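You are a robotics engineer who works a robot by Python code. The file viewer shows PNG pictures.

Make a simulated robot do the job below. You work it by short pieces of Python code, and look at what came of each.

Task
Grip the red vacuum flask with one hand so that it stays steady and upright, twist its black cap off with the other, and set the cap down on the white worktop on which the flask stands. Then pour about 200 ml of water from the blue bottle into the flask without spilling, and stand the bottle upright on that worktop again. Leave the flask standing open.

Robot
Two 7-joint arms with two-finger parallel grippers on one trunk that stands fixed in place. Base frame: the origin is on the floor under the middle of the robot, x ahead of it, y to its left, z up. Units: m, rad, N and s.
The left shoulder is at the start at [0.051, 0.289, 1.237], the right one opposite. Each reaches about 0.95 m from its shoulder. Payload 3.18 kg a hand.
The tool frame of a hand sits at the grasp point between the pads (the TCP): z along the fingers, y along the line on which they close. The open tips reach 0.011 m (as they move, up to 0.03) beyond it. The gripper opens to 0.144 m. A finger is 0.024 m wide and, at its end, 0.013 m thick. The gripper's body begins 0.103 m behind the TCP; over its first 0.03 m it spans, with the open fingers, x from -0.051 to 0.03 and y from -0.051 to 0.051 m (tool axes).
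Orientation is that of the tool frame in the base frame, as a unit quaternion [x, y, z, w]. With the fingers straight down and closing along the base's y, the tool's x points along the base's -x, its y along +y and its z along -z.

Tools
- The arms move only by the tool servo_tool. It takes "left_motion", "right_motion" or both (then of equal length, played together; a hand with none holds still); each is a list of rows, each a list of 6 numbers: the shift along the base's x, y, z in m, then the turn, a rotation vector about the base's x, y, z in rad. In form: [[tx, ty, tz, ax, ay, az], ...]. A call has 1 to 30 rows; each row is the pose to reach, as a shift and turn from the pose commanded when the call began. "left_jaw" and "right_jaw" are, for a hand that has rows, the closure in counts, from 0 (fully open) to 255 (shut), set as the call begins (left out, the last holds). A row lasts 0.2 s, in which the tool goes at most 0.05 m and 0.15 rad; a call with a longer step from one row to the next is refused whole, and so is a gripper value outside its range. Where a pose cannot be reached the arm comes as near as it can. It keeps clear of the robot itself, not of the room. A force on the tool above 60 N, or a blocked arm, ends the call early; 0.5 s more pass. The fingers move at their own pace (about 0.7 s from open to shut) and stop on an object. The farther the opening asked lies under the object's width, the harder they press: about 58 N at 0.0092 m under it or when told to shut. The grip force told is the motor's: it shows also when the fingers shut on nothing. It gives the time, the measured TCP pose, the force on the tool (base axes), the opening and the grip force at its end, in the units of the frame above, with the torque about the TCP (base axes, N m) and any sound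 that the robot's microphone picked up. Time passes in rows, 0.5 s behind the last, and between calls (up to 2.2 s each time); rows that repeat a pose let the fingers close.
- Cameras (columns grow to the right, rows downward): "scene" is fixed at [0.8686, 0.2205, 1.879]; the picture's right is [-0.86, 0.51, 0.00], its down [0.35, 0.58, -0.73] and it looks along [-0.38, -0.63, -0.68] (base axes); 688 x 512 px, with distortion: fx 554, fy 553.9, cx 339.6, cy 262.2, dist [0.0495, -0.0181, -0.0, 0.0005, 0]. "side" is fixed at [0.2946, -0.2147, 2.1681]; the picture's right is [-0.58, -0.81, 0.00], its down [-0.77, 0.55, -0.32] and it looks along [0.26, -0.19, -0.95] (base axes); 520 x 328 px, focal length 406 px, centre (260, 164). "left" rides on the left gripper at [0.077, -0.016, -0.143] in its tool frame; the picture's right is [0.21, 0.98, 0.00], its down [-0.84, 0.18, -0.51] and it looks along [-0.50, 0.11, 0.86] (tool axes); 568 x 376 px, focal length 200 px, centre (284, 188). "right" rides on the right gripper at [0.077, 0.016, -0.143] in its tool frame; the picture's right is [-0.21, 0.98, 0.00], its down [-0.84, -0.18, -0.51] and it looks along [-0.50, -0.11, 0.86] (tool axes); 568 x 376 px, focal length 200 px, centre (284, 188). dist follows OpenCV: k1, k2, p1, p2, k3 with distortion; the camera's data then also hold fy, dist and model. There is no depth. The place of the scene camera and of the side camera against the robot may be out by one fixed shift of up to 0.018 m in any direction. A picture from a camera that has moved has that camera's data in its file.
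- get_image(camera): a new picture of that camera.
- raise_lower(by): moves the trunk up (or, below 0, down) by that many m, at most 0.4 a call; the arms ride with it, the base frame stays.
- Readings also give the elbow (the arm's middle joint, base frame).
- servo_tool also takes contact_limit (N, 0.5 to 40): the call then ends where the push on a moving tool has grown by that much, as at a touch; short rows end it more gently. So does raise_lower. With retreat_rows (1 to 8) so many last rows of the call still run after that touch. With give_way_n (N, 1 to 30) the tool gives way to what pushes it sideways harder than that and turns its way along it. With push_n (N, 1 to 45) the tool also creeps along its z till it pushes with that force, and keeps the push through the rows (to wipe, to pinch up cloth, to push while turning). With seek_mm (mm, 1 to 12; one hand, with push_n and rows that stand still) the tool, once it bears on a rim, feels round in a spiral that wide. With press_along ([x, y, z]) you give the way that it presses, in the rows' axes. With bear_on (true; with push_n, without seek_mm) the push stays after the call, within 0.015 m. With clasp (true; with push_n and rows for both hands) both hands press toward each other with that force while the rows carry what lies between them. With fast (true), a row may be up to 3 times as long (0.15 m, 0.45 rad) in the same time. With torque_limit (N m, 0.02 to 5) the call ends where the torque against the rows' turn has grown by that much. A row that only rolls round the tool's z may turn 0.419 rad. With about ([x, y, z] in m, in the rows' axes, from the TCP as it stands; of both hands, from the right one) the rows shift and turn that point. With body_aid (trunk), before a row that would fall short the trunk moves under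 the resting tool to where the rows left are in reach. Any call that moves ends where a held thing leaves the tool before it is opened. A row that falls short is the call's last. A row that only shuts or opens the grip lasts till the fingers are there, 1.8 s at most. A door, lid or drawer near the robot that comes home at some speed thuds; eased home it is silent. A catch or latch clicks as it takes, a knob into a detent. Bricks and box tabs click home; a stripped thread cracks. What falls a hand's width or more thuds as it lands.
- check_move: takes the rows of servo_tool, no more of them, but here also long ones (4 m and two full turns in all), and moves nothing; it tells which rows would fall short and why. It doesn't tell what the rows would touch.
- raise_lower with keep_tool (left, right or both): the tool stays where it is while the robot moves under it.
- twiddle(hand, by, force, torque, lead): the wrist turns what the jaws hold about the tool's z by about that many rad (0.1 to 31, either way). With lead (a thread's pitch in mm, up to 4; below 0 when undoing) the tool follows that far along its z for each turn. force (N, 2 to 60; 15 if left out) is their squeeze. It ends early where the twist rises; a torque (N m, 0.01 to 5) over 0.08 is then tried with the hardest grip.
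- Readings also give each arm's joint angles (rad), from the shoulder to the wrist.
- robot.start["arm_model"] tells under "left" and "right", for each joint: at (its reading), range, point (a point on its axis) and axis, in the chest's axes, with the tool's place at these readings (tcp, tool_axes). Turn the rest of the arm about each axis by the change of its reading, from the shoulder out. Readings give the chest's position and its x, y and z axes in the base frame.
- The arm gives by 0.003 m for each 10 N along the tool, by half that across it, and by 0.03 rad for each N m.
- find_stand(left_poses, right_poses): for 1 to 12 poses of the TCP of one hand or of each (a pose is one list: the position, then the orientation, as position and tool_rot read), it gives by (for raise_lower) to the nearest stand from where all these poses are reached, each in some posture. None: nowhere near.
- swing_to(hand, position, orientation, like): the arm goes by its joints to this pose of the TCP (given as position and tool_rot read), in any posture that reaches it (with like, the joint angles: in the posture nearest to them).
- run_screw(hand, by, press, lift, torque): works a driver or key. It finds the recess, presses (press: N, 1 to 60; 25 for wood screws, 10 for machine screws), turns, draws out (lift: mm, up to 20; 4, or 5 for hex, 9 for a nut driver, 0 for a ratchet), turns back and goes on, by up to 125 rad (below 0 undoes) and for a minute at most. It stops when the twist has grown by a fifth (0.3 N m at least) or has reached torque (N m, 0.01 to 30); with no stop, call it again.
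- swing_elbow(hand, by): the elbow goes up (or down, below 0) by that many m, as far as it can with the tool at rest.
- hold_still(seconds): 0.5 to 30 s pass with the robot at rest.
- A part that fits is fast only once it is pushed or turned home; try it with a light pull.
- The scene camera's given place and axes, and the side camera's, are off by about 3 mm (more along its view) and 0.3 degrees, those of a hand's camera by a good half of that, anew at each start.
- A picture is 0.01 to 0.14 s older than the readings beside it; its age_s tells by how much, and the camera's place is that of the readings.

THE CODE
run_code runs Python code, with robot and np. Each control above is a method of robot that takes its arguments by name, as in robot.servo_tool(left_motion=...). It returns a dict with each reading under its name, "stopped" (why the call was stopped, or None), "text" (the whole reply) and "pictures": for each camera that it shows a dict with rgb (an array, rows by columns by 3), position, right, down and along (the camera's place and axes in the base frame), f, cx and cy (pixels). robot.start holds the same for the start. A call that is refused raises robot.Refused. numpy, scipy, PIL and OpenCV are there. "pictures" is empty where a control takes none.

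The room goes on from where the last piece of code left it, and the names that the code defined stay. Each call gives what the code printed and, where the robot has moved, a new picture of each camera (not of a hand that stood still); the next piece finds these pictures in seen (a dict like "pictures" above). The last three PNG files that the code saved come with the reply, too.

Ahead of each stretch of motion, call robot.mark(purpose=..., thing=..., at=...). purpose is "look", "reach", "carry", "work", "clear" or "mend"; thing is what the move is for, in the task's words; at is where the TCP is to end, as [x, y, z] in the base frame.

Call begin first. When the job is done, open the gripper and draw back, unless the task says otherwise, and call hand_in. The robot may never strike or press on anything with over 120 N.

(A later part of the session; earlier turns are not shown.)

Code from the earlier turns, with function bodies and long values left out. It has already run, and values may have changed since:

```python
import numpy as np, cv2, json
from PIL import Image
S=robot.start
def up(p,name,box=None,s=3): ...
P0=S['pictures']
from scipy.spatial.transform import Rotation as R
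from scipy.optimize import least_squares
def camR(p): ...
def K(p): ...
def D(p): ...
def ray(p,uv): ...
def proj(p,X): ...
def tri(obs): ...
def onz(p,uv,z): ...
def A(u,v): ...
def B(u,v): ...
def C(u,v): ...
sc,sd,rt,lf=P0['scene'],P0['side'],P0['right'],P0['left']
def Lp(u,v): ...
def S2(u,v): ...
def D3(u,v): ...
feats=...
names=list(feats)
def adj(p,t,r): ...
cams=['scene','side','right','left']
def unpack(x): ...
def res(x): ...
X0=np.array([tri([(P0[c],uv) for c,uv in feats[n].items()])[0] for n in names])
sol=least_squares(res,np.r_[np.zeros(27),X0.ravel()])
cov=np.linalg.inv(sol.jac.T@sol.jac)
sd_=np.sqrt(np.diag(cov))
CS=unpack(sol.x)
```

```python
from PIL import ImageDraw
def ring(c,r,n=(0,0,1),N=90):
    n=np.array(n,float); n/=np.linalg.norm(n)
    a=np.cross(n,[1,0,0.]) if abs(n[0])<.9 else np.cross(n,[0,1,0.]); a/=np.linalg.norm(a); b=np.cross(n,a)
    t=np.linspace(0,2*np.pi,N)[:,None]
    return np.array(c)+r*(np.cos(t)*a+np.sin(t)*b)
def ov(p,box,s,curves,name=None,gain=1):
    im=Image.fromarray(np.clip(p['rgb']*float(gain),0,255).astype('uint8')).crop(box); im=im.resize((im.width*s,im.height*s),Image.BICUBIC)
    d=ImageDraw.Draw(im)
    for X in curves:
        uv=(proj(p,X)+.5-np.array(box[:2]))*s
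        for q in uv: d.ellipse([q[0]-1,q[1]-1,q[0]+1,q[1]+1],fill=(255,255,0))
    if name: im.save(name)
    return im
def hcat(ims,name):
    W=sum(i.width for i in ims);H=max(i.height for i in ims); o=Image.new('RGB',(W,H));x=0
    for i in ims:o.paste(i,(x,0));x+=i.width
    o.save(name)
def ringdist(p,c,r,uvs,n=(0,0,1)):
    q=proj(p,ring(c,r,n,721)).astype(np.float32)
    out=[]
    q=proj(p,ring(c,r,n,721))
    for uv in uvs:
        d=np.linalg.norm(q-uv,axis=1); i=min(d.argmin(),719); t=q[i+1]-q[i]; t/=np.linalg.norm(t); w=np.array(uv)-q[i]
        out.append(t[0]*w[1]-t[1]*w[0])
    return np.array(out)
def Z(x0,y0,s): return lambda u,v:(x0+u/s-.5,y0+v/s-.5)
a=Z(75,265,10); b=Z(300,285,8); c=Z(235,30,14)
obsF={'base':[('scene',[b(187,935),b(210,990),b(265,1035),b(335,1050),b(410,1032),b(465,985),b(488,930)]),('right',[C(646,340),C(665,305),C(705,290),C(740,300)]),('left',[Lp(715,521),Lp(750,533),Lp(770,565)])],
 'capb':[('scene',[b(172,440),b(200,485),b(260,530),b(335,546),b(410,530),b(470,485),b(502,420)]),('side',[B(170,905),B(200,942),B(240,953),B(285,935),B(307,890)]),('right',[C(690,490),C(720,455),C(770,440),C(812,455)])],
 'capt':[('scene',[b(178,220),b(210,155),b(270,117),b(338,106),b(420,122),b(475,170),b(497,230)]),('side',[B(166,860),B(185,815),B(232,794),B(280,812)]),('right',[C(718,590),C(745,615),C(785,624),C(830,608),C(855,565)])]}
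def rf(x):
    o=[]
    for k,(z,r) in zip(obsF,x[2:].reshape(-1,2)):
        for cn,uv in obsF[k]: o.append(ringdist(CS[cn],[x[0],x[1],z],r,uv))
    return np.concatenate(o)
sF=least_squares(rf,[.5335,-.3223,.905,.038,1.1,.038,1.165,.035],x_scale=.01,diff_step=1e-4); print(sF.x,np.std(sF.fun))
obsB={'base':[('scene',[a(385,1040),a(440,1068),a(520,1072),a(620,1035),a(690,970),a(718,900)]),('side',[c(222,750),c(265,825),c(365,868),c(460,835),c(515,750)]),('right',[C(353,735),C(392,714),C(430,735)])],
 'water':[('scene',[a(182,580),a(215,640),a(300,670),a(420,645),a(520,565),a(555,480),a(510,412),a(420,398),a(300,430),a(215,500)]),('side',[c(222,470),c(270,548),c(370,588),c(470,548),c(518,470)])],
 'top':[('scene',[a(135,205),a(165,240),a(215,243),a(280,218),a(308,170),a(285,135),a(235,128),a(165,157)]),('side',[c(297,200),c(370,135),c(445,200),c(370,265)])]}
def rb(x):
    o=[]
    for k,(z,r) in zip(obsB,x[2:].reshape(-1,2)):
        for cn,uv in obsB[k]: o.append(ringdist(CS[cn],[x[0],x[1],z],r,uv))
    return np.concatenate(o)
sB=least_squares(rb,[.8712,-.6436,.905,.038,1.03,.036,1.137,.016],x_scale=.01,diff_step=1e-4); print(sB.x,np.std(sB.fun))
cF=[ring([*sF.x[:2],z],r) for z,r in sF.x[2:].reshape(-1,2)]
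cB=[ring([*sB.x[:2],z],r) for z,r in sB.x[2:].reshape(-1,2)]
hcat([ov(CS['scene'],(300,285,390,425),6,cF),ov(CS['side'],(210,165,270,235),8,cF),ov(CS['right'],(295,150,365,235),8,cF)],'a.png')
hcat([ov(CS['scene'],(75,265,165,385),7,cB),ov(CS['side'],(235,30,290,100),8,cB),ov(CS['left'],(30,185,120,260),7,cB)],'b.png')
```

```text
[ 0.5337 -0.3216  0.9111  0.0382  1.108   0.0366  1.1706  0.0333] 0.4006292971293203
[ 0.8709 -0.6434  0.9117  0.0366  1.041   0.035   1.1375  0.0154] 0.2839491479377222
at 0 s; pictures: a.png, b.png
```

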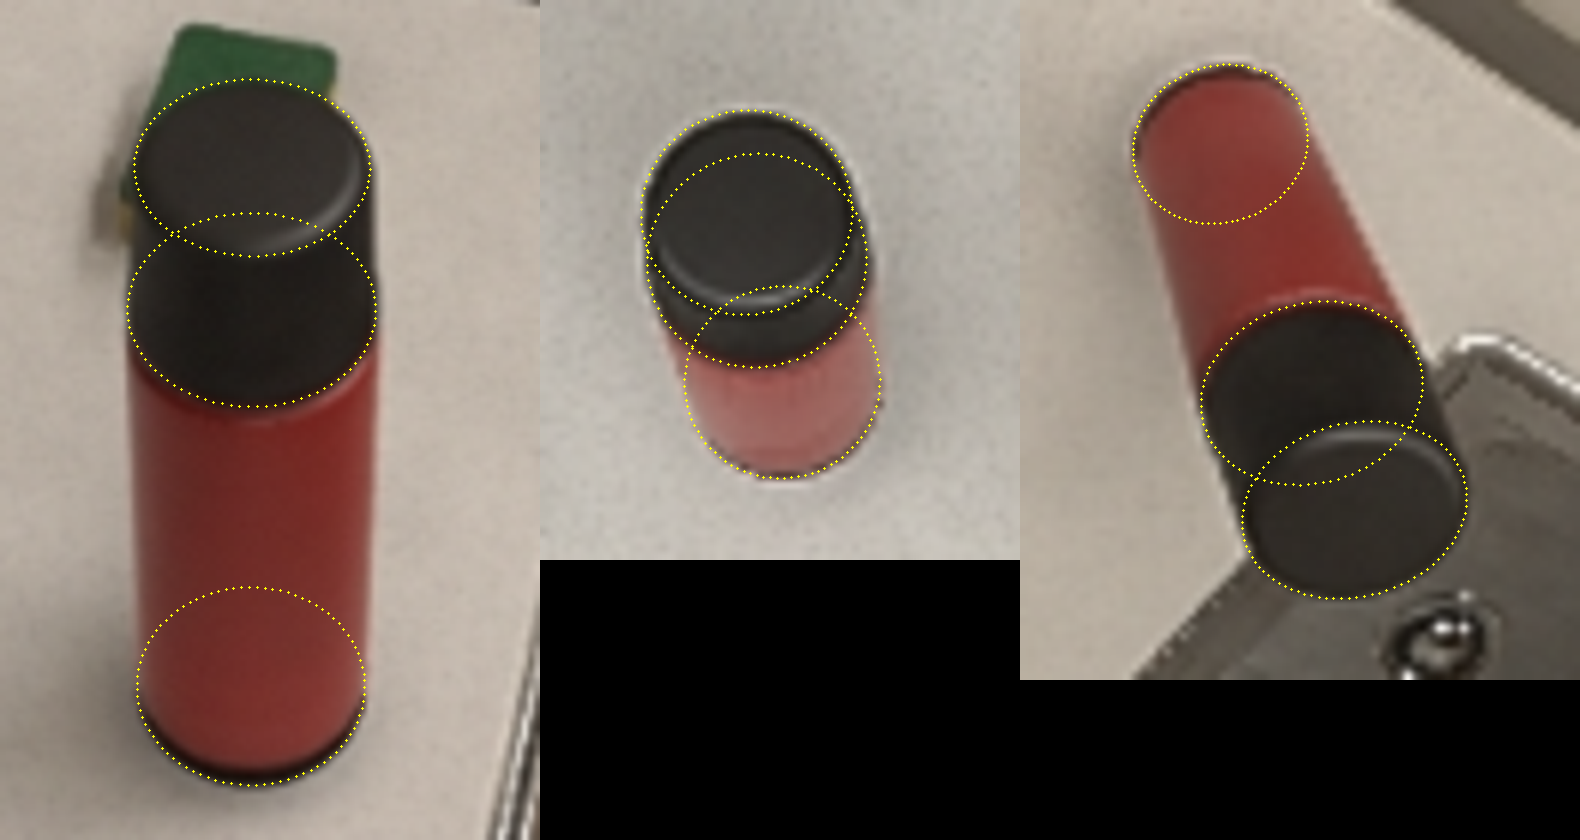

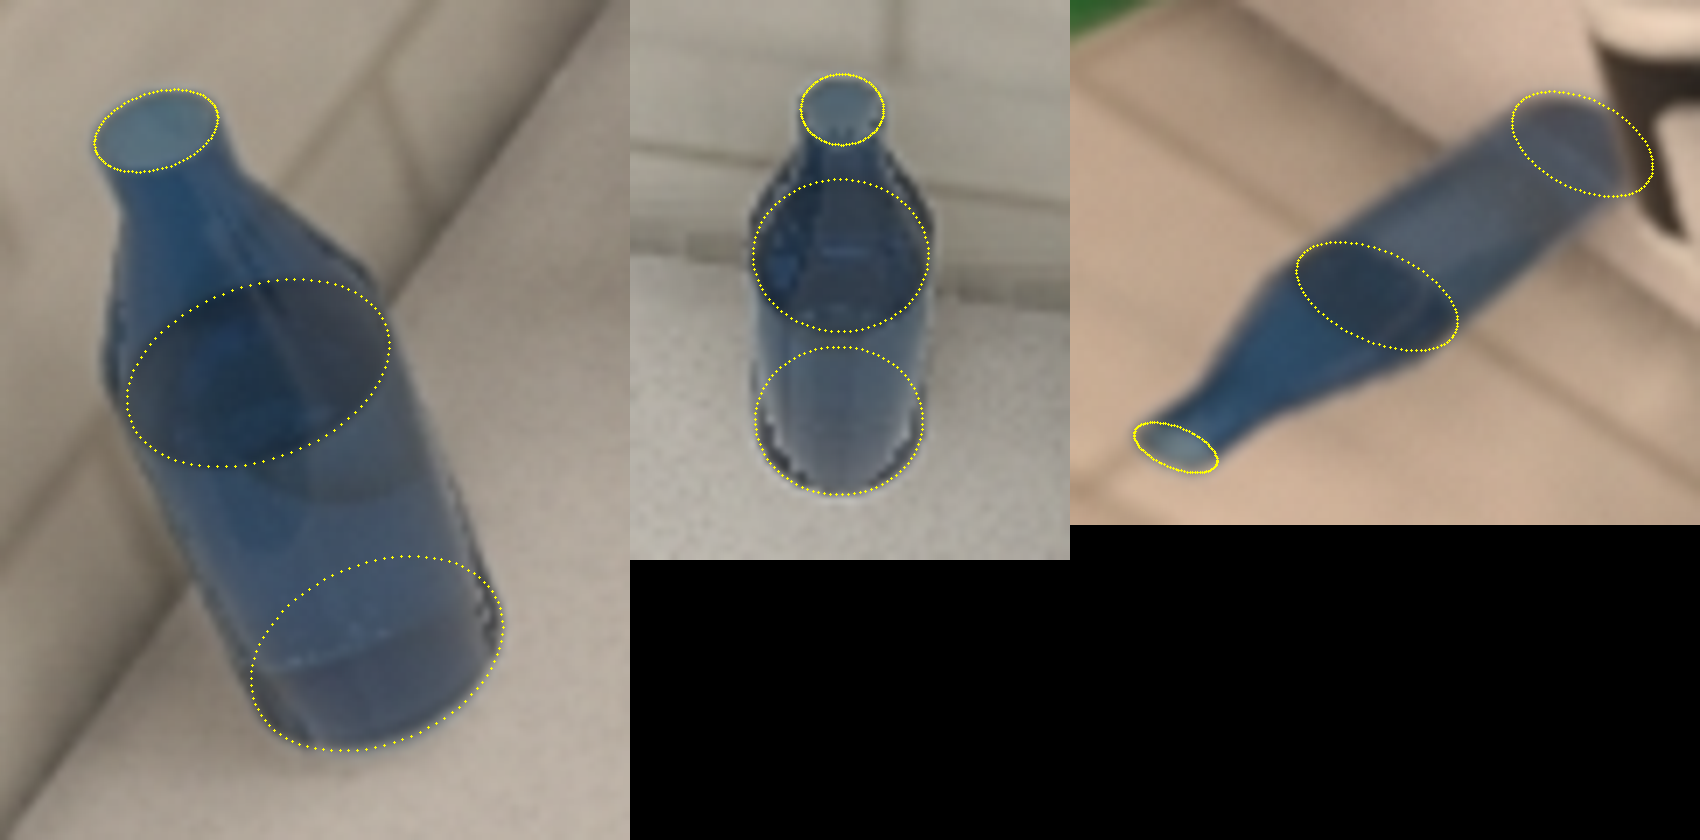

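```python
ZT=0.910
FL=np.array([0.5337,-0.3216]); BT=np.array([0.8709,-0.6434]); GR=np.array([0.6929,-0.7245])
print('shelf corner top',tri([(CS['scene'],S2(418,87)),(CS['side'],D3(1143,73))]))
print('shelf corner bot',tri([(CS['scene'],S2(423,118)),(CS['side'],D3(1132,101))]))
print('mach front-left top',tri([(CS['scene'],S2(584,158)),(CS['side'],D3(1281,317))]))
print('mach front-right top',tri([(CS['scene'],S2(636,88)),(CS['side'],D3(1539,357))]))
print('mach back-left top',tri([(CS['scene'],S2(398,143)),(CS['side'],D3(1287,84))]))
for n,uv in dict(wall1=D3(1092,241),wall2=D3(0,84),front1=D3(0,602),front2=D3(900,757),sinkFR=D3(577,603),sinkBR=D3(667,195)).items(): print(n,onz(CS['side'],uv,ZT))
AM=S['arm_model']
def fk(h,q,full=False):
    m=AM[h]; Rm=np.eye(3); t=np.zeros(3); pts=[];axs=[]
    for i in range(7):
        p=np.array(m['point'][i]); ax=np.array(m['axis'][i]); ax=ax/np.linalg.norm(ax)
        pts.append(Rm@p+t); axs.append(Rm@ax)
        Ri=cv2.Rodrigues(ax*(q[i]-m['at'][i]))[0]
        t=t+Rm@(p-Ri@p); Rm=Rm@Ri
    T=np.array(m['tool_axes']).T
    if full: return Rm@np.array(m['tcp'])+t,Rm@T,np.array(pts),np.array(axs)
    return Rm@np.array(m['tcp'])+t,Rm@T
print(fk('right',S['right_joint angles']), S['chest axes'])
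def side_R(yaw,pitch=0,camup=True):
    z=np.array([np.cos(yaw)*np.cos(pitch),np.sin(yaw)*np.cos(pitch),-np.sin(pitch)])
    x=np.array([0,0,1.])-z*z[2]; x/=np.linalg.norm(x)
    if not camup:x=-x
    return R.from_matrix(np.c_[x,np.cross(z,x),z])
def down_R(yaw): return R.from_rotvec([0,0,yaw])*R.from_quat([0,1,0,0])
def pose(p,r): return [float(v) for v in list(p)+list(r.as_quat())]
for yaw in(-45,-30,-20,-10,0):
  for pit in (0,15):
    print(yaw,pit,robot.find_stand(right_poses=[pose([*BT,1.0],side_R(np.radians(yaw),np.radians(pit)))])['text'])
for yaw in(-110,-90,-70,-50):
    print('L',yaw,robot.find_stand(left_poses=[pose([*FL,1.02],side_R(np.radians(yaw),0))])['text'])
```

```text
shelf corner top (array([ 0.5646, -0.7091,  1.4997]), [array([-0.2, -0.2]), array([-0. ,  0.3])])
shelf corner bot (array([ 0.564 , -0.7091,  1.4725]), [array([0.2, 0.2]), array([ 0. , -0.2])])
mach front-left top (array([ 0.3991, -0.7372,  1.3868]), [array([0.2, 0.1]), array([ 0. , -0.2])])
mach front-right top (array([ 0.2702, -0.863 ,  1.3866]), [array([-0.1, -0.1]), array([-0. ,  0.1])])
mach back-left top (array([ 0.5418, -0.8796,  1.3807]), [array([-0.7, -0.5]), array([-0.1,  0.8])])
wall1 [ 0.6695 -0.9433  0.91  ]
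wall2 [1.6118 0.0047 0.91  ]
front1 [1.0067 0.2742 0.91  ]
front2 [ 0.3278 -0.3998  0.91  ]
sinkFR [ 0.653  -0.2195  0.91  ]
sinkBR [ 1.0092 -0.5727  0.91  ]
(array([ 0.2629, -0.3987,  0.1736]), array([[-1.    ,  0.0005,  0.0046],
       [ 0.0005,  1.    ,  0.0006],
       [-0.0046,  0.0006, -1.    ]])) [[1.0, 0.0, -0.0039], [0.0, 1.0, 0.0], [0.0039, 0.0, 1.0]]
-45 0 by: -0.3
-45 15 by: -0.3
-30 0 by: -0.2
-30 15 by: -0.3
-20 0 by: -0.2
-20 15 by: -0.3
-10 0 by: -0.3
-10 15 by: -0.3
0 0 by: -0.3
0 15 by: -0.3
L -110 by: -0.3
L -90 by: -0.2
L -70 by: -0.1
L -50 by: -0.1
at 0 s; pictures: scene, side
```

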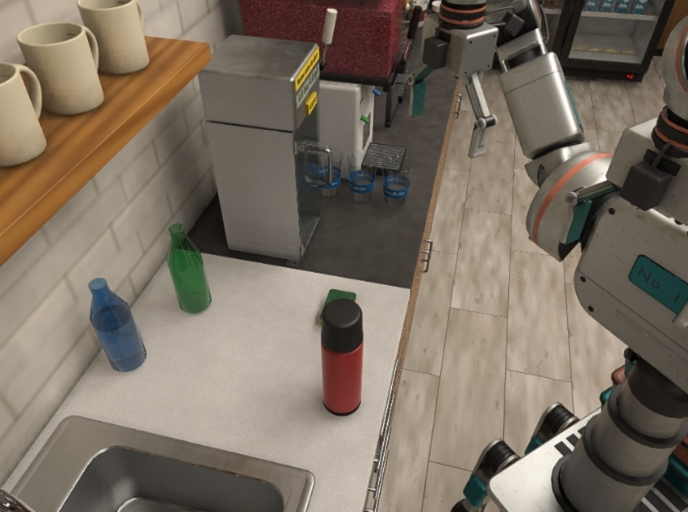

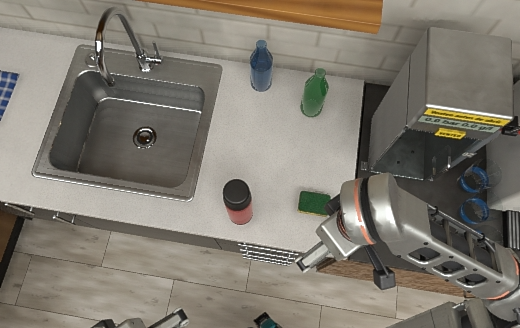

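```python
import time
t0=time.time()
def fs(l=None,r=None):
    kw={}
    if l: kw['left_poses']=l
    if r: kw['right_poses']=r
    o=robot.find_stand(**kw); return o.get('by',o['text'])
for z in (0.8,1.0,1.2):
    print(z,[(x,fs(r=[pose([x,-0.289,z],side_R(0,0))])) for x in (0.85,0.9,0.95,0.98,1.0,1.03,1.06,1.1,1.2)],time.time()-t0)
```

```text
0.8 [(0.85, -0.2), (0.9, -0.2), (0.95, -0.3), (0.98, -0.3), (1.0, -0.3), (1.03, -0.3), (1.06, -0.3), (1.1, -0.3), (1.2, None)] 1.945194959640503
1.0 [(0.85, -0.1), (0.9, -0.2), (0.95, -0.2), (0.98, -0.3), (1.0, -0.3), (1.03, -0.3), (1.06, -0.3), (1.1, -0.3), (1.2, None)] 3.7044687271118164
1.2 [(0.85, 0.0), (0.9, -0.2), (0.95, -0.3), (0.98, -0.3), (1.0, -0.3), (1.03, -0.3), (1.06, None), (1.1, None), (1.2, None)] 5.256028175354004
at 0 s; pictures: scene, side
```

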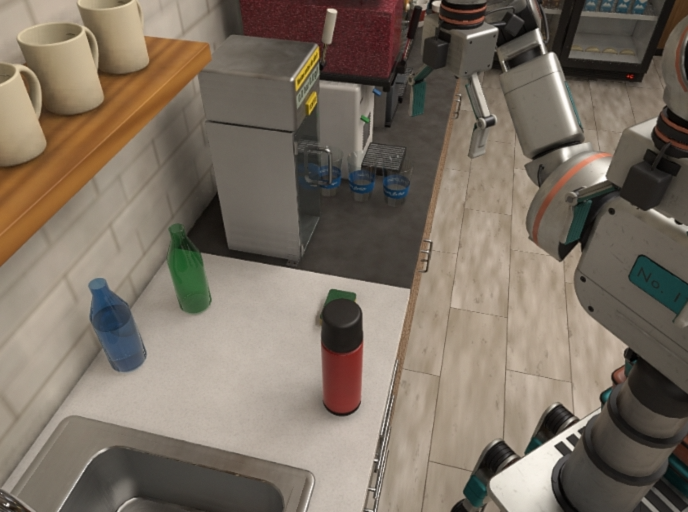

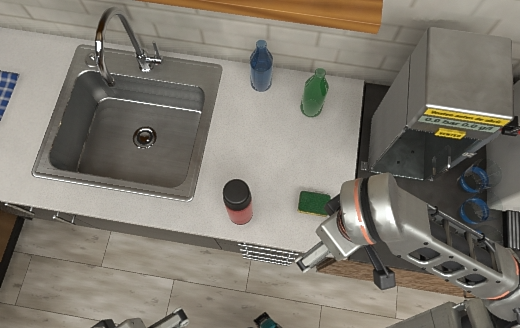

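```python
def maxreach(z,lim):
    lo,hi=0.6,1.3
    for _ in range(8):
        m=(lo+hi)/2; b=fs(r=[pose([m,-0.289,z],side_R(0,0))])
        if b is not None and b>=lim-1e-6: lo=m
        else: hi=m
    return lo
for lim,zs in ((0.0,(1.0,1.1,1.2)),(-0.1,(0.85,1.0,1.1)),(-0.2,(0.7,0.85,1.0,1.1)),(-0.3,(0.65,0.8,1.0,1.2)),(-0.4,(0.65,1.0))):
    xs=[maxreach(z,lim) for z in zs]; print(lim,zs,np.round(xs,3))
    if len(zs)>2:
        s=least_squares(lambda p:np.hypot(np.array(xs)-0.251-p[0],np.array(zs)-p[1])-p[2],[0.05,1.2+lim,0.65]); print('   ',s.x)
```

```text
0.0 (1.0, 1.1, 1.2) [0.816 0.852 0.868]
    [0.0381 1.2436 0.5805]
-0.1 (0.85, 1.0, 1.1) [0.819 0.879 0.893]
    [0.1058 1.1223 0.5362]
-0.2 (0.7, 0.85, 1.0, 1.1) [0.852 0.928 0.955 0.95 ]
    [0.1572 1.0214 0.5476]
-0.3 (0.65, 0.8, 1.0, 1.2) [1.057 1.103 1.111 1.054]
    [0.2049 0.9226 0.6594]
-0.4 (0.65, 1.0) [1.057 1.111]
at 0 s; pictures: scene, side
```

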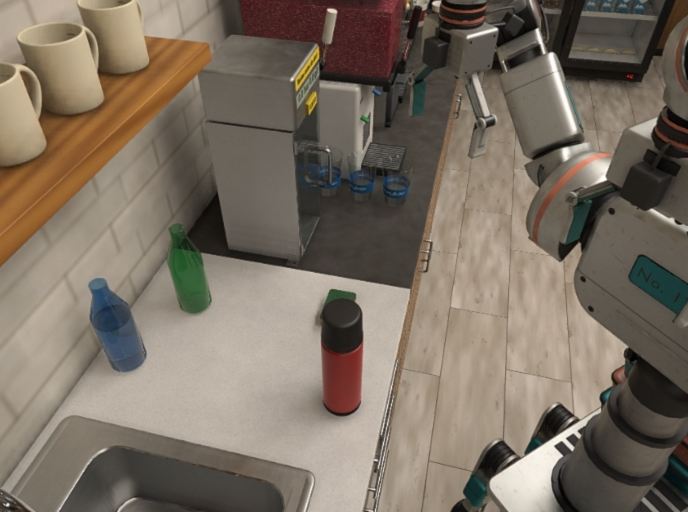

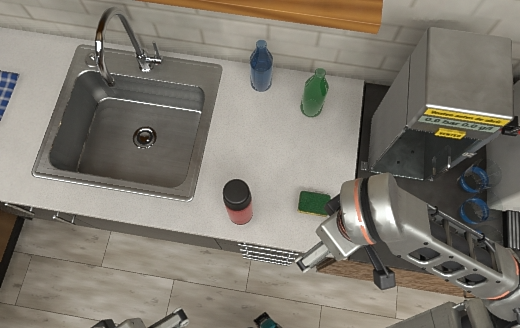

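```python
from scipy.spatial.transform import Slerp
def chest_of(o): return np.array(o['chest position']),np.array(o['chest axes']).T
def fkw(h,q,ch):
    p,T,pts,axs=fk(h,q,True); c,M=ch
    return c+M@p,M@T,c+pts@M.T,axs@M.T
def ikstep(h,q,ch,p,r,it=30,k=0.02):
    q=np.array(q,float); rg=np.array(AM[h]['range']); mid=rg.mean(1); half=(rg[:,1]-rg[:,0])/2
    Rt=r.as_matrix()
    for i in range(it):
        P,T,pts,axs=fkw(h,q,ch)
        e=np.r_[p-P,R.from_matrix(Rt@T.T).as_rotvec()*0.25]
        if i>0 and np.linalg.norm(e)<2e-4:break
        J=np.r_[np.cross(axs,P-pts).T,axs.T*0.25]
        Ji=J.T@np.linalg.inv(J@J.T+1e-4*np.eye(6))
        dq=Ji@e
        if i==0: dq+=(np.eye(7)-Ji@J)@(-k*10*((q-mid)/half)**5)
        q=np.clip(q+np.clip(dq,-.3,.3),rg[:,0],rg[:,1])
    return q,np.linalg.norm(e)
def track(h,q,ch,path,show=4):
    out=[]
    for i,(p,r) in enumerate(path):
        q,e=ikstep(h,q,ch,p,r); out.append(q)
        if show and (i%show==show-1 or i==len(path)-1 or e>2e-3):
            P,T,pts,axs=fkw(h,q,ch); print(h[0],i,np.round(q,2),'e%.3f'%e,'el',pts[3].round(2),'wr',pts[5].round(2))
    return out
def line(p0,r0,p1,r1,n,rv=None):
    if rv is None: rv=(r1*r0.inv()).as_rotvec()
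    return [(np.array(p0)+(np.array(p1)-p0)*s,R.from_rotvec(np.array(rv)*s)*r0) for s in np.linspace(0,1,n+1)[1:]]
ch0=chest_of(S); print(fkw('right',S['right_joint angles'],ch0)[0],S['right_position'],fkw('left',S['left_joint angles'],ch0)[0],S['left_position'])
ch1=(np.array([0.083,0,1.137]),R.from_rotvec([0,0.1,0]).as_matrix())
def cur(o,h): return np.array(o[h+'_position']),R.from_quat(o[h+'_tool_rot'])
pl,rl=cur(S,'left'); pr,rr=cur(S,'right'); dz=np.array([0,0,-.1])
ql=ikstep('left',S['left_joint angles'],ch1,pl+dz,rl)[0]; qr=ikstep('right',S['right_joint angles'],ch1,pr+dz,rr)[0]
print(ql,qr)
for cu in (True,False):
  for yaw in (-50,-65):
    r1=side_R(np.radians(yaw),0,cu); print(cu,yaw,(r1*rl.inv()).magnitude())
    track('left',ql,ch1,line(pl+dz,rl,np.r_[FL,1.05]-r1.apply([0,0,.1]),r1,20)+line(np.r_[FL,1.05]-r1.apply([0,0,.1]),r1,np.r_[FL,1.05],r1,4),6)
print('right')
qs=track('right',qr,ch1,line(pr+dz,rr,np.r_[FL,1.14],down_R(0),12))
```

```text
[ 0.2931 -0.3987  1.41  ] [0.2945, -0.3978, 1.4093] [ 0.3418 -0.0173  1.4243] [0.3411, -0.0182, 1.4239]
[ 2.6774  0.0923 -1.4731  1.3486 -1.504   2.4103 -2.5781] [ 0.4194  2.3008  0.5272  1.8224 -1.7449  2.7697  2.5404]
True -50 2.5325881431036423
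l 5 [ 2.18  0.26 -1.21  1.73 -1.42  1.63 -1.42] e0.000 el [0.41 0.35 1.32] wr [0.4  0.05 1.45]
l 11 [ 1.85  0.36 -1.29  2.14 -1.99  0.92 -0.24] e0.000 el [0.45 0.39 1.21] wr [0.39 0.06 1.28]
l 15 [ 1.49  0.22 -1.35  2.25 -2.86  1.1   0.47] e0.044 el [0.46 0.34 1.08] wr [0.35 0.03 1.16]
l 16 [ 1.66  0.19 -1.56  2.28 -2.86  1.15  0.9 ] e0.132 el [0.47 0.33 1.13] wr [0.33 0.02 1.14]
l 17 [ 2.97 -0.4  -2.26  2.47 -2.86  1.73  2.97] e0.373 el [0.21 0.12 1.44] wr [0.27 0.05 1.12]
l 18 [ 2.97 -0.4  -2.25  2.39 -2.86  1.77  3.  ] e0.369 el [0.21 0.12 1.44] wr [0.29 0.03 1.13]
l 19 [ 2.97 -0.4  -2.24  2.31 -2.86  1.78  3.  ] e0.358 el [0.21 0.12 1.44] wr [0.3  0.01 1.14]
l 20 [ 2.97 -0.4  -2.27  2.25 -2.86  1.73  3.  ] e0.370 el [0.21 0.12 1.44] wr [ 0.31 -0.    1.15]
l 21 [ 2.92 -0.4  -2.31  2.18 -2.86  1.69  3.  ] e0.385 el [0.22 0.12 1.44] wr [ 0.34 -0.01  1.15]
l 22 [ 2.87 -0.4  -2.35  2.11 -2.86  1.66  3.  ] e0.401 el [0.24 0.13 1.43] wr [ 0.36 -0.02  1.15]
l 23 [ 2.79 -0.4  -2.38  2.03 -2.86  1.61  2.97] e0.406 el [0.26 0.13 1.42] wr [ 0.39 -0.03  1.14]
True -65 2.3603996612472606
l 5 [ 2.18  0.24 -1.23  1.65 -1.37  1.71 -1.57] e0.000 el [0.41 0.35 1.32] wr [0.43 0.04 1.46]
l 11 [ 1.78  0.37 -1.24  2.   -1.63  0.96 -0.69] e0.000 el [0.45 0.39 1.18] wr [0.44 0.07 1.29]
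l 17 [ 1.19  0.22 -1.23  2.11 -2.86  0.8   0.34] e0.000 el [0.43 0.34 0.98] wr [0.4  0.03 1.1 ]
l 18 [ 0.84  0.06 -1.02  2.1  -2.86  0.94  0.03] e0.030 el [0.36 0.28 0.88] wr [0.39 0.01 1.08]
l 19 [ 0.55 -0.12 -0.88  2.07 -2.86  0.98 -0.22] e0.055 el [0.28 0.22 0.82] wr [ 0.38 -0.    1.05]
l 20 [ 0.53 -0.21 -0.85  1.98 -2.86  0.97 -0.31] e0.051 el [0.27 0.19 0.82] wr [ 0.4  -0.02  1.05]
l 21 [ 0.54 -0.27 -0.85  1.89 -2.86  0.93 -0.34] e0.047 el [0.27 0.17 0.83] wr [ 0.41 -0.05  1.05]
l 22 [ 0.56 -0.32 -0.84  1.8  -2.86  0.89 -0.36] e0.044 el [0.27 0.15 0.84] wr [ 0.42 -0.07  1.05]
l 23 [ 0.59 -0.37 -0.83  1.71 -2.86  0.85 -0.37] e0.039 el [0.28 0.13 0.85] wr [ 0.43 -0.09  1.05]
False -50 1.7471412624828473
l 5 [ 2.5   0.12 -1.32  1.79 -1.73  1.83 -2.11] e0.000 el [0.34 0.3  1.41] wr [ 0.28 -0.03  1.46]
l 11 [ 2.41  0.06 -1.5   2.15 -2.31  1.45 -1.65] e0.000 el [0.37 0.28 1.38] wr [ 0.26 -0.03  1.3 ]
l 15 [ 2.56 -0.15 -1.9   2.23 -2.86  1.28 -1.06] e0.016 el [0.33 0.21 1.41] wr [ 0.27 -0.04  1.18]
l 16 [ 2.89 -0.38 -2.08  2.22 -2.86  1.17 -0.51] e0.065 el [0.23 0.13 1.44] wr [ 0.27 -0.04  1.15]
l 17 [ 2.97 -0.4  -2.15  2.24 -2.86  1.3  -0.31] e0.155 el [0.21 0.12 1.44] wr [ 0.29 -0.02  1.15]
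l 18 [ 2.97 -0.4  -2.2   2.27 -2.86  1.52 -0.2 ] e0.256 el [0.21 0.12 1.44] wr [ 0.29 -0.01  1.14]
l 19 [ 2.97 -0.4  -2.24  2.32 -2.86  1.81 -0.1 ] e0.370 el [0.21 0.12 1.44] wr [0.3  0.01 1.14]
l 20 [ 2.97 -0.4  -2.28  2.26 -2.86  1.77 -0.08] e0.389 el [0.21 0.12 1.44] wr [0.32 0.   1.15]
l 21 [ 2.96 -0.4  -2.31  2.2  -2.86  1.73 -0.07] e0.406 el [0.21 0.13 1.44] wr [ 0.33 -0.    1.15]
l 22 [ 2.87 -0.4  -2.35  2.11 -2.86  1.67 -0.13] e0.404 el [0.24 0.13 1.43] wr [ 0.36 -0.02  1.15]
l 23 [ 2.79 -0.4  -2.38  2.03 -2.86  1.61 -0.17] e0.406 el [0.26 0.13 1.42] wr [ 0.39 -0.03  1.14]
False -65 1.8602780272226815
l 5 [ 2.45  0.17 -1.3   1.82 -1.72  1.78 -2.15] e0.000 el [0.36 0.32 1.4 ] wr [ 0.3  -0.    1.46]
l 11 [ 2.26  0.19 -1.47  2.19 -2.33  1.31 -1.77] e0.000 el [0.4  0.33 1.34] wr [0.3  0.01 1.3 ]
l 15 [ 2.15  0.14 -1.78  2.26 -2.86  1.13 -1.44] e0.063 el [0.43 0.31 1.3 ] wr [0.32 0.01 1.18]
l 16 [ 2.22  0.09 -1.92  2.28 -2.86  1.14 -1.24] e0.137 el [0.42 0.29 1.32] wr [0.32 0.02 1.15]
l 17 [ 2.97 -0.4  -2.32  2.5  -2.86  1.71  0.11] e0.394 el [0.21 0.13 1.44] wr [0.28 0.07 1.12]
l 18 [ 2.97 -0.4  -2.25  2.51 -2.86  1.89 -0.18] e0.437 el [0.21 0.12 1.44] wr [0.26 0.06 1.12]
l 19 [ 2.31 -0.4  -2.57  2.02 -2.86  2.86  0.15] e0.742 el [0.38 0.13 1.31] wr [0.4  0.02 0.99]
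l 20 [ 2.93 -0.4  -2.34  2.43 -2.86  1.97 -0.08] e0.476 el [0.22 0.13 1.44] wr [0.3  0.06 1.12]
l 21 [ 2.63 -0.4  -2.57  2.3  -2.86  2.71  0.38] e0.706 el [0.31 0.13 1.39] wr [0.36 0.07 1.06]
l 22 [ 2.76 -0.4  -2.23  2.31 -2.86  2.33 -0.41] e0.639 el [0.27 0.12 1.42] wr [0.29 0.01 1.1 ]
l 23 [ 2.85 -0.4  -2.53  2.26 -2.86  2.03  0.24] e0.565 el [0.25 0.13 1.43] wr [0.37 0.06 1.12]
right
r 3 [ 0.13  2.26  0.67  1.87 -1.55  2.38  2.94] e0.000 el [ 0.12 -0.56  1.38] wr [ 0.37 -0.37  1.5 ]
r 5 [ 0.03  2.31  0.65  1.87 -1.46  2.18  3.  ] e0.010 el [ 0.15 -0.55  1.39] wr [ 0.41 -0.36  1.48]
r 6 [ 0.04  2.4   0.53  1.86 -1.32  2.01  3.  ] e0.015 el [ 0.15 -0.52  1.41] wr [ 0.43 -0.35  1.46]
r 7 [ 0.06  2.56  0.37  1.84 -1.13  1.82  3.  ] e0.006 el [ 0.14 -0.48  1.44] wr [ 0.45 -0.35  1.45]
r 8 [ 0.01  2.57  0.36  1.82 -1.09  1.74  3.  ] e0.012 el [ 0.16 -0.48  1.44] wr [ 0.47 -0.35  1.43]
r 9 [-0.06  2.57  0.38  1.8  -1.08  1.69  3.  ] e0.019 el [ 0.18 -0.48  1.44] wr [ 0.49 -0.35  1.42]
r 10 [-0.13  2.57  0.4   1.77 -1.07  1.65  3.  ] e0.025 el [ 0.2  -0.48  1.43] wr [ 0.51 -0.35  1.4 ]
r 11 [-0.2   2.57  0.42  1.73 -1.07  1.61  3.  ] e0.031 el [ 0.22 -0.48  1.43] wr [ 0.53 -0.35  1.39]
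at 0 s; pictures: none, as the robot has not moved
```

```python
rng=np.random.default_rng(0)
def margin(h,q):
    rg=np.array(AM[h]['range']); return np.minimum(q-rg[:,0],rg[:,1]-q)
def ik_el(h,ch,p,r,el,q0,w=0.02):
    rg=np.array(AM[h]['range']); Rt=r.as_matrix()
    def f(q):
        P,T,pts,axs=fkw(h,q,ch)
        return np.r_[P-p,cv2.Rodrigues(T@Rt.T)[0].ravel()*.25,(pts[3]-el)*w]
    def J(q):
        P,T,pts,axs=fkw(h,q,ch); E=np.cross(axs,pts[3]-pts).T*w; E[:,3:]=0
        return np.r_[np.cross(axs,P-pts).T,axs.T*.25,E]
    s=least_squares(f,np.clip(q0,rg[:,0]+1e-3,rg[:,1]-1e-3),J,bounds=(rg[:,0],rg[:,1]),max_nfev=60)
    return s.x,np.linalg.norm(s.fun[:6])
def sols(h,ch,p,r,el,n=14):
    rg=np.array(AM[h]['range']); out=[]
    for i in range(n):
        q,e=ik_el(h,ch,p,r,np.array(el),rng.uniform(rg[:,0],rg[:,1]))
        if e<1e-3 and all(np.abs(q-o).max()>.15 for o in out): out.append(q)
    for q in sorted(out,key=lambda q:np.linalg.norm(fkw(h,q,ch)[2][3]-el))[:4]:
        print('   ',q.round(2),'m%.2f'%margin(h,q).min(),'el',fkw(h,q,ch)[2][3].round(2))
    return out
for cu in (True,False):
  for yaw in (-50,-60):
    print('L',cu,yaw); sols('left',ch1,np.r_[FL,1.05],side_R(np.radians(yaw),0,cu),[.45,.25,1.12])
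print('R cap')
for el in ([.25,-.6,1.25],[.22,-.55,1.35]):
    sols('right',ch1,np.r_[FL,1.14],down_R(1.0),el)
print('R bottle')
for el in ([.35,-.55,1.12],[.4,-.48,1.25]):
    sols('right',ch1,np.r_[BT,1.0],side_R(np.radians(-27)),el)
for yaw in (-20,0,20,40):
  for tilt in (0,90):
    r=side_R(np.radians(yaw)); left=np.array([-np.sin(np.radians(yaw)),np.cos(np.radians(yaw)),0])
    print('R pour',yaw,tilt); sols('right',ch1,np.r_[FL,1.17]-0.135*left,r*R.from_rotvec([0,0,-np.radians(tilt)]),[.1,-.65,1.15])
```

```text
L True -50
    [ 1.61 -0.18 -1.76  1.72  2.62  1.23  1.43] m0.22 el [0.45 0.19 1.11]
    [ 1.61 -0.18 -1.76  1.72  0.16 -1.23 -1.03] m0.22 el [0.45 0.19 1.11]
L True -60
    [ 1.63 -0.1  -1.77  1.72  2.64  0.93  1.59] m0.22 el [0.46 0.22 1.11]
    [ 1.63 -0.1  -1.77  1.72 -0.01 -0.93 -1.06] m0.30 el [0.46 0.22 1.11]
L False -50
    [ 1.61 -0.18 -1.76  1.72  2.62  1.23 -1.72] m0.22 el [0.45 0.19 1.11]
    [ 1.61 -0.18 -1.76  1.72  0.16 -1.23  2.11] m0.22 el [0.45 0.19 1.11]
L False -60
    [ 1.63 -0.1  -1.77  1.72 -0.01 -0.93  2.08] m0.30 el [0.46 0.22 1.11]
R cap
    [ 2.3   0.88 -1.7   1.73 -2.    2.37  2.14] m0.49 el [ 0.31 -0.55  1.28]
    [-0.84  2.26  1.45  1.73 -2.    2.37  2.14] m0.31 el [ 0.31 -0.55  1.28]
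    [ 2.69  0.77 -2.25  1.73 -1.54  1.96  2.23] m0.28 el [ 0.27 -0.52  1.36]
    [-0.45  2.37  0.89  1.73 -1.54  1.96  2.23] m0.20 el [ 0.27 -0.52  1.36]
R bottle
    [ 1.71  0.95 -2.06  1.22 -0.02 -0.92 -0.72] m0.51 el [ 0.34 -0.57  1.13]
    [ 1.71  0.95 -2.06  1.22  2.64  0.92  1.93] m0.22 el [ 0.34 -0.57  1.13]
    [ 1.55  0.98 -1.78  1.22 -0.07 -0.89 -0.88] m0.79 el [ 0.33 -0.57  1.1 ]
    [ 1.52  0.98 -1.72  1.22  2.6   0.88  1.77] m0.26 el [ 0.33 -0.57  1.1 ]
    [-1.08  2.57  0.13  1.22  0.24 -1.01 -0.04] m0.00 el [ 0.4  -0.48  1.22]
    [ 1.95  0.8  -2.57  1.22  2.72  0.98  2.22] m0.00 el [ 0.36 -0.54  1.18]
    [ 1.95  0.8  -2.57  1.22  0.1  -0.98 -0.4 ] m0.00 el [ 0.36 -0.54  1.18]
    [ 1.87  0.87 -2.37  1.22  0.05 -0.96 -0.54] m0.20 el [ 0.35 -0.55  1.16]
R pour -20 0
R pour -20 90
R pour 0 0
R pour 0 90
R pour 20 0
    [ 1.63  1.87 -1.43  2.29  0.85 -0.13 -2.28] m0.22 el [ 0.03 -0.65  1.14]
    [ 1.32  1.89 -1.18  2.29  2.86  0.09  1.92] m0.00 el [ 0.02 -0.64  1.18]
    [-1.15  1.28  1.43  2.29  1.22 -0.24 -2.64] m0.00 el [ 0.03 -0.65  1.11]
    [ 1.27  1.9  -1.14  2.29 -0.48 -0.1  -0.91] m0.22 el [ 0.02 -0.64  1.18]
R pour 20 90
    [ 1.63  1.87 -1.43  2.29  0.85 -0.13  2.43] m0.22 el [ 0.03 -0.65  1.14]
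    [ 1.38  1.89 -1.23  2.29  0.01 -0.09 -3.  ] m0.00 el [ 0.02 -0.64  1.17]
    [-1.15  1.28  1.43  2.29 -2.04  0.24 -1.19] m0.00 el [ 0.03 -0.65  1.11]
    [-1.15  1.28  1.43  2.29  1.22 -0.24  2.07] m0.00 el [ 0.03 -0.65  1.11]
R pour 40 0
    [ 1.33  1.68 -1.16  1.96 -0.18  0.47 -1.55] m0.55 el [ 0.1  -0.65  1.15]
    [-1.15  1.47  1.38  1.96 -0.39  0.49 -1.38] m0.00 el [ 0.1  -0.65  1.13]
    [ 0.86  1.72 -0.75  1.96 -2.86 -0.48  1.63] m0.00 el [ 0.1  -0.65  1.17]
    [ 2.42  1.69 -2.16  1.96  2.86 -0.51  2.13] m0.00 el [ 0.1  -0.65  1.11]
R pour 40 90
    [ 1.79  1.67 -1.59  1.96 -0.33  0.48 -3.  ] m0.00 el [ 0.1  -0.65  1.13]
    [ 0.93  1.71 -0.8   1.96 -0.01  0.47  3.  ] m0.00 el [ 0.1  -0.65  1.17]
    [-1.15  1.47  1.38  1.96 -0.39  0.49 -2.96] m0.00 el [ 0.1  -0.65  1.13]
    [-0.72  1.45  0.98  1.96  2.86 -0.51  0.56] m0.00 el [ 0.1  -0.65  1.11]
at 0 s; pictures: none, as the robot has not moved
```

```python
def show(h,ch,p,r,el,q0,lab=''):
    q,e=ik_el(h,ch,np.array(p),r,np.array(el),np.array(q0,float)); pts=fkw(h,q,ch)[2]
    print(lab,q.round(2),'e%.4f m%.2f'%(e,margin(h,q).min()),'el',pts[3].round(2),'wr',pts[5].round(2)); return q
rad=np.radians
for pit in (0.08,0.16):
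    ch1=(np.array([0.105,0,1.097]),R.from_rotvec([0,pit,0]).as_matrix()); dz=np.array([0,0,-.14]); print(pit)
    ql=ikstep('left',S['left_joint angles'],ch1,pl+dz,rl); qr=ikstep('right',S['right_joint angles'],ch1,pr+dz,rr); print(ql,qr); ql=ql[0];qr=qr[0]
    qL=show('left',ch1,np.r_[FL,1.05],side_R(rad(-65)),[.48,.25,1.1],[1.6,-.1,-1.7,1.7,0,-.9,-1],'Lgrasp')
    q=show('right',ch1,np.r_[FL,1.22],down_R(.5),[.25,-.52,1.35],qr,'above')
    q=show('right',ch1,np.r_[FL,1.143],down_R(.5),[.25,-.52,1.35],q,'cap')
    q=show('right',ch1,[.715,-.395,.95],down_R(2.7),[.37,-.52,1.25],np.r_[q[:6],0],'capdown')
    for p_ in (0,10,20):
        r=side_R(rad(-27),rad(p_))
        q=show('right',ch1,np.r_[BT,1.0]-r.apply([0,0,.1]),r,[.35,-.54,1.24],[-1,2.4,.3,1.4,0,-.8,0],'pre%d'%p_)
        q=show('right',ch1,np.r_[BT,1.0],r,[.36,-.53,1.23],q,'bottle%d'%p_)
    for yaw,p_ in ((10,0),(20,0),(30,0),(10,15),(20,15),(10,30)):
        r=side_R(rad(yaw),rad(p_)); left=np.array([-np.sin(rad(yaw)),np.cos(rad(yaw)),0])
        show('right',ch1,np.r_[FL,1.18]-0.135*left,r*R.from_rotvec([0,0,-rad(90)]),[.12,-.58,1.33],[0,2.2,.3,2.2,0,-.8,-1.5],'pour %d %d'%(yaw,p_))
```

```text
0.08
(array([ 2.6649,  0.1005, -1.4326,  1.3938, -1.4744,  2.3938, -2.5076]), np.float64(5.507637177396723e-06)) (array([ 0.4785,  2.3047,  0.4849,  1.8562, -1.7541,  2.816 ,  2.5001]), np.float64(7.778770133807559e-06))
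Lgrasp [ 1.67 -0.06 -1.71  1.78  0.04 -0.84 -1.13] e0.0000 m0.34 el [0.49 0.23 1.1 ] wr [ 0.43 -0.09  1.05]
above [-0.37  2.45  0.98  1.5  -1.67  2.36  2.43] e0.0000 m0.11 el [ 0.27 -0.5   1.36] wr [ 0.53 -0.32  1.47]
cap [-0.33  2.42  0.8   1.71 -1.45  2.    2.65] e0.0000 m0.15 el [ 0.26 -0.51  1.35] wr [ 0.53 -0.32  1.39]
capdown [-0.94  2.48  0.87  1.23 -1.57  1.71  0.3 ] e0.0000 m0.08 el [ 0.39 -0.49  1.24] wr [ 0.71 -0.4   1.2 ]
pre0 [-0.75  2.37  0.1   1.8   0.3  -1.34 -0.17] e0.0000 m0.20 el [ 0.34 -0.54  1.25] wr [ 0.56 -0.48  1.  ]
bottle0 [-0.97  2.41  0.26  1.36  0.2  -1.02 -0.25] e0.0000 m0.15 el [ 0.38 -0.52  1.21] wr [ 0.65 -0.53  1.  ]
pre10 [-0.6   2.33  0.12  1.81  0.41 -1.06 -0.47] e0.0000 m0.23 el [ 0.31 -0.55  1.27] wr [ 0.56 -0.49  1.06]
bottle10 [-0.89  2.39  0.27  1.37  0.33 -0.79 -0.53] e0.0000 m0.17 el [ 0.37 -0.53  1.23] wr [ 0.65 -0.53  1.04]
pre20 [-0.52  2.29  0.2   1.75  0.71 -0.85 -0.92] e0.0000 m0.28 el [ 0.29 -0.56  1.28] wr [ 0.58 -0.49  1.12]
bottle20 [-0.84  2.38  0.33  1.33  0.66 -0.6  -0.98] e0.0000 m0.19 el [ 0.36 -0.53  1.23] wr [ 0.66 -0.54  1.09]
pour 10 0 [ 0.59  2.45 -0.7   2.47 -0.8  -0.64 -1.48] e0.0001 m0.05 el [ 0.02 -0.54  1.34] wr [ 0.31 -0.5   1.18]
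pour 20 0 [ 0.48  2.4  -0.67  2.31 -1.24 -0.68 -1.06] e0.0000 m0.16 el [ 0.05 -0.55  1.34] wr [ 0.34 -0.53  1.18]
pour 30 0 [ 0.36  2.34 -0.6   2.15 -1.55 -0.78 -0.73] e0.0000 m0.22 el [ 0.08 -0.56  1.33] wr [ 0.38 -0.56  1.18]
pour 10 15 [ 0.72  2.39 -0.55  2.37  0.54 -0.06 -3.  ] e0.0001 m0.00 el [-0.01 -0.55  1.32] wr [ 0.32 -0.5   1.24]
pour 20 15 [ 0.65  2.3  -0.53  2.23  0.32  0.18 -3.  ] e0.0001 m0.00 el [ 0.02 -0.57  1.31] wr [ 0.35 -0.53  1.24]
pour 10 30 [ 0.7   2.28 -0.32  2.23 -1.26  0.57 -1.44] e0.0001 m0.28 el [ 0.01 -0.57  1.3 ] wr [ 0.34 -0.49  1.31]
0.16
(array([ 2.7391,  0.0979, -1.4225,  1.3874, -1.4918,  2.4095, -2.5142]), np.float64(1.4446641545083764e-05)) (array([ 0.5511,  2.3011,  0.4965,  1.8505, -1.7772,  2.8397,  2.4837]), np.float64(2.6850367046416385e-05))
Lgrasp [ 1.75 -0.06 -1.71  1.78  0.05 -0.84 -1.13] e0.0000 m0.34 el [0.49 0.23 1.1 ] wr [ 0.43 -0.09  1.05]
above [-0.29  2.46  0.98  1.49 -1.67  2.36  2.42] e0.0000 m0.11 el [ 0.27 -0.5   1.35] wr [ 0.53 -0.32  1.47]
cap [-0.25  2.42  0.8   1.7  -1.45  2.01  2.65] e0.0000 m0.14 el [ 0.26 -0.51  1.35] wr [ 0.53 -0.32  1.39]
capdown [-0.86  2.49  0.87  1.22 -1.57  1.71  0.29] e0.0000 m0.08 el [ 0.39 -0.49  1.23] wr [ 0.71 -0.4   1.2 ]
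pre0 [-0.66  2.37  0.1   1.8   0.3  -1.34 -0.17] e0.0000 m0.20 el [ 0.34 -0.54  1.25] wr [ 0.56 -0.48  1.  ]
bottle0 [-0.89  2.42  0.25  1.36  0.2  -1.02 -0.25] e0.0000 m0.15 el [ 0.38 -0.52  1.21] wr [ 0.65 -0.53  1.  ]
pre10 [-0.52  2.34  0.11  1.81  0.41 -1.06 -0.47] e0.0000 m0.23 el [ 0.31 -0.55  1.27] wr [ 0.56 -0.49  1.06]
bottle10 [-0.8   2.4   0.27  1.37  0.34 -0.78 -0.53] e0.0000 m0.17 el [ 0.37 -0.53  1.23] wr [ 0.65 -0.53  1.04]
pre20 [-0.43  2.29  0.2   1.75  0.71 -0.84 -0.92] e0.0000 m0.28 el [ 0.29 -0.56  1.28] wr [ 0.58 -0.49  1.12]
bottle20 [-0.76  2.38  0.33  1.33  0.67 -0.59 -0.98] e0.0000 m0.19 el [ 0.36 -0.53  1.23] wr [ 0.66 -0.54  1.09]
pour 10 0 [ 0.67  2.45 -0.7   2.46 -0.8  -0.63 -1.48] e0.0001 m0.05 el [ 0.02 -0.54  1.34] wr [ 0.31 -0.5   1.18]
pour 20 0 [ 0.56  2.41 -0.67  2.31 -1.24 -0.68 -1.06] e0.0000 m0.16 el [ 0.05 -0.55  1.34] wr [ 0.34 -0.53  1.18]
pour 30 0 [ 0.44  2.35 -0.59  2.15 -1.55 -0.79 -0.73] e0.0000 m0.22 el [ 0.08 -0.56  1.33] wr [ 0.38 -0.56  1.18]
pour 10 15 [ 0.8   2.4  -0.55  2.37  0.54 -0.06 -3.  ] e0.0001 m0.00 el [-0.01 -0.55  1.32] wr [ 0.32 -0.5   1.24]
pour 20 15 [ 0.73  2.31 -0.53  2.23  0.32  0.18 -3.  ] e0.0001 m0.00 el [ 0.02 -0.57  1.3 ] wr [ 0.35 -0.53  1.24]
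pour 10 30 [ 0.78  2.29 -0.32  2.23 -1.25  0.58 -1.45] e0.0001 m0.28 el [ 0.01 -0.57  1.3 ] wr [ 0.34 -0.49  1.31]
at 0 s; pictures: none, as the robot has not moved
```

```python
robot.mark(purpose='reach',thing='red vacuum flask',at=[0.534,-0.322,1.05])
o=robot.raise_lower(by=-0.14); print(o['text'])
ch=chest_of(o)
for h in('left','right'): print(fkw(h,o[h+'_joint angles'],ch)[0],o[h+'_position'])
```

```text
t: 2.4
left_position: [0.3415, -0.0179, 1.2845]
left_tool_rot: [0.0, 1.0, -0.001, 0.001]
left_wrist_force: [-0.1, 0.6, -0.6]
left_wrist_torque: [0.01, 0.02, 0.0]
left_finger_gap: 0.1444
left_grip_force: 0.0
left_joint angles: [2.81, 0.086, -1.48, 1.326, -1.527, 2.436, -2.613]
left_elbow: [0.2916, 0.2897, 1.4014]
right_position: [0.2951, -0.3976, 1.2706]
right_tool_rot: [0.0, 1.0, 0.001, 0.001]
right_wrist_force: [0.9, 1.4, -1.0]
right_wrist_torque: [0.02, 0.03, 0.02]
right_finger_gap: 0.144
right_grip_force: 0.0
right_joint angles: [0.668, 2.559, 0.211, 1.805, -1.377, 2.442, 2.524]
right_elbow: [-0.0044, -0.4819, 1.3842]
trunk travel left (down, up): [-0.176, 0.193]
chest position: [0.0796, -0.0003, 1.0977]
chest axes: [[0.9728, 0.0, -0.2319], [0.0001, 1.0, 0.0], [0.2319, 0.0, 0.9728]]
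[ 0.3425 -0.0179  1.2845] [0.3415, -0.0179, 1.2845]
[ 0.2949 -0.3988  1.2702] [0.2951, -0.3976, 1.2706]
at 2 s; pictures: scene, right, left, side
```

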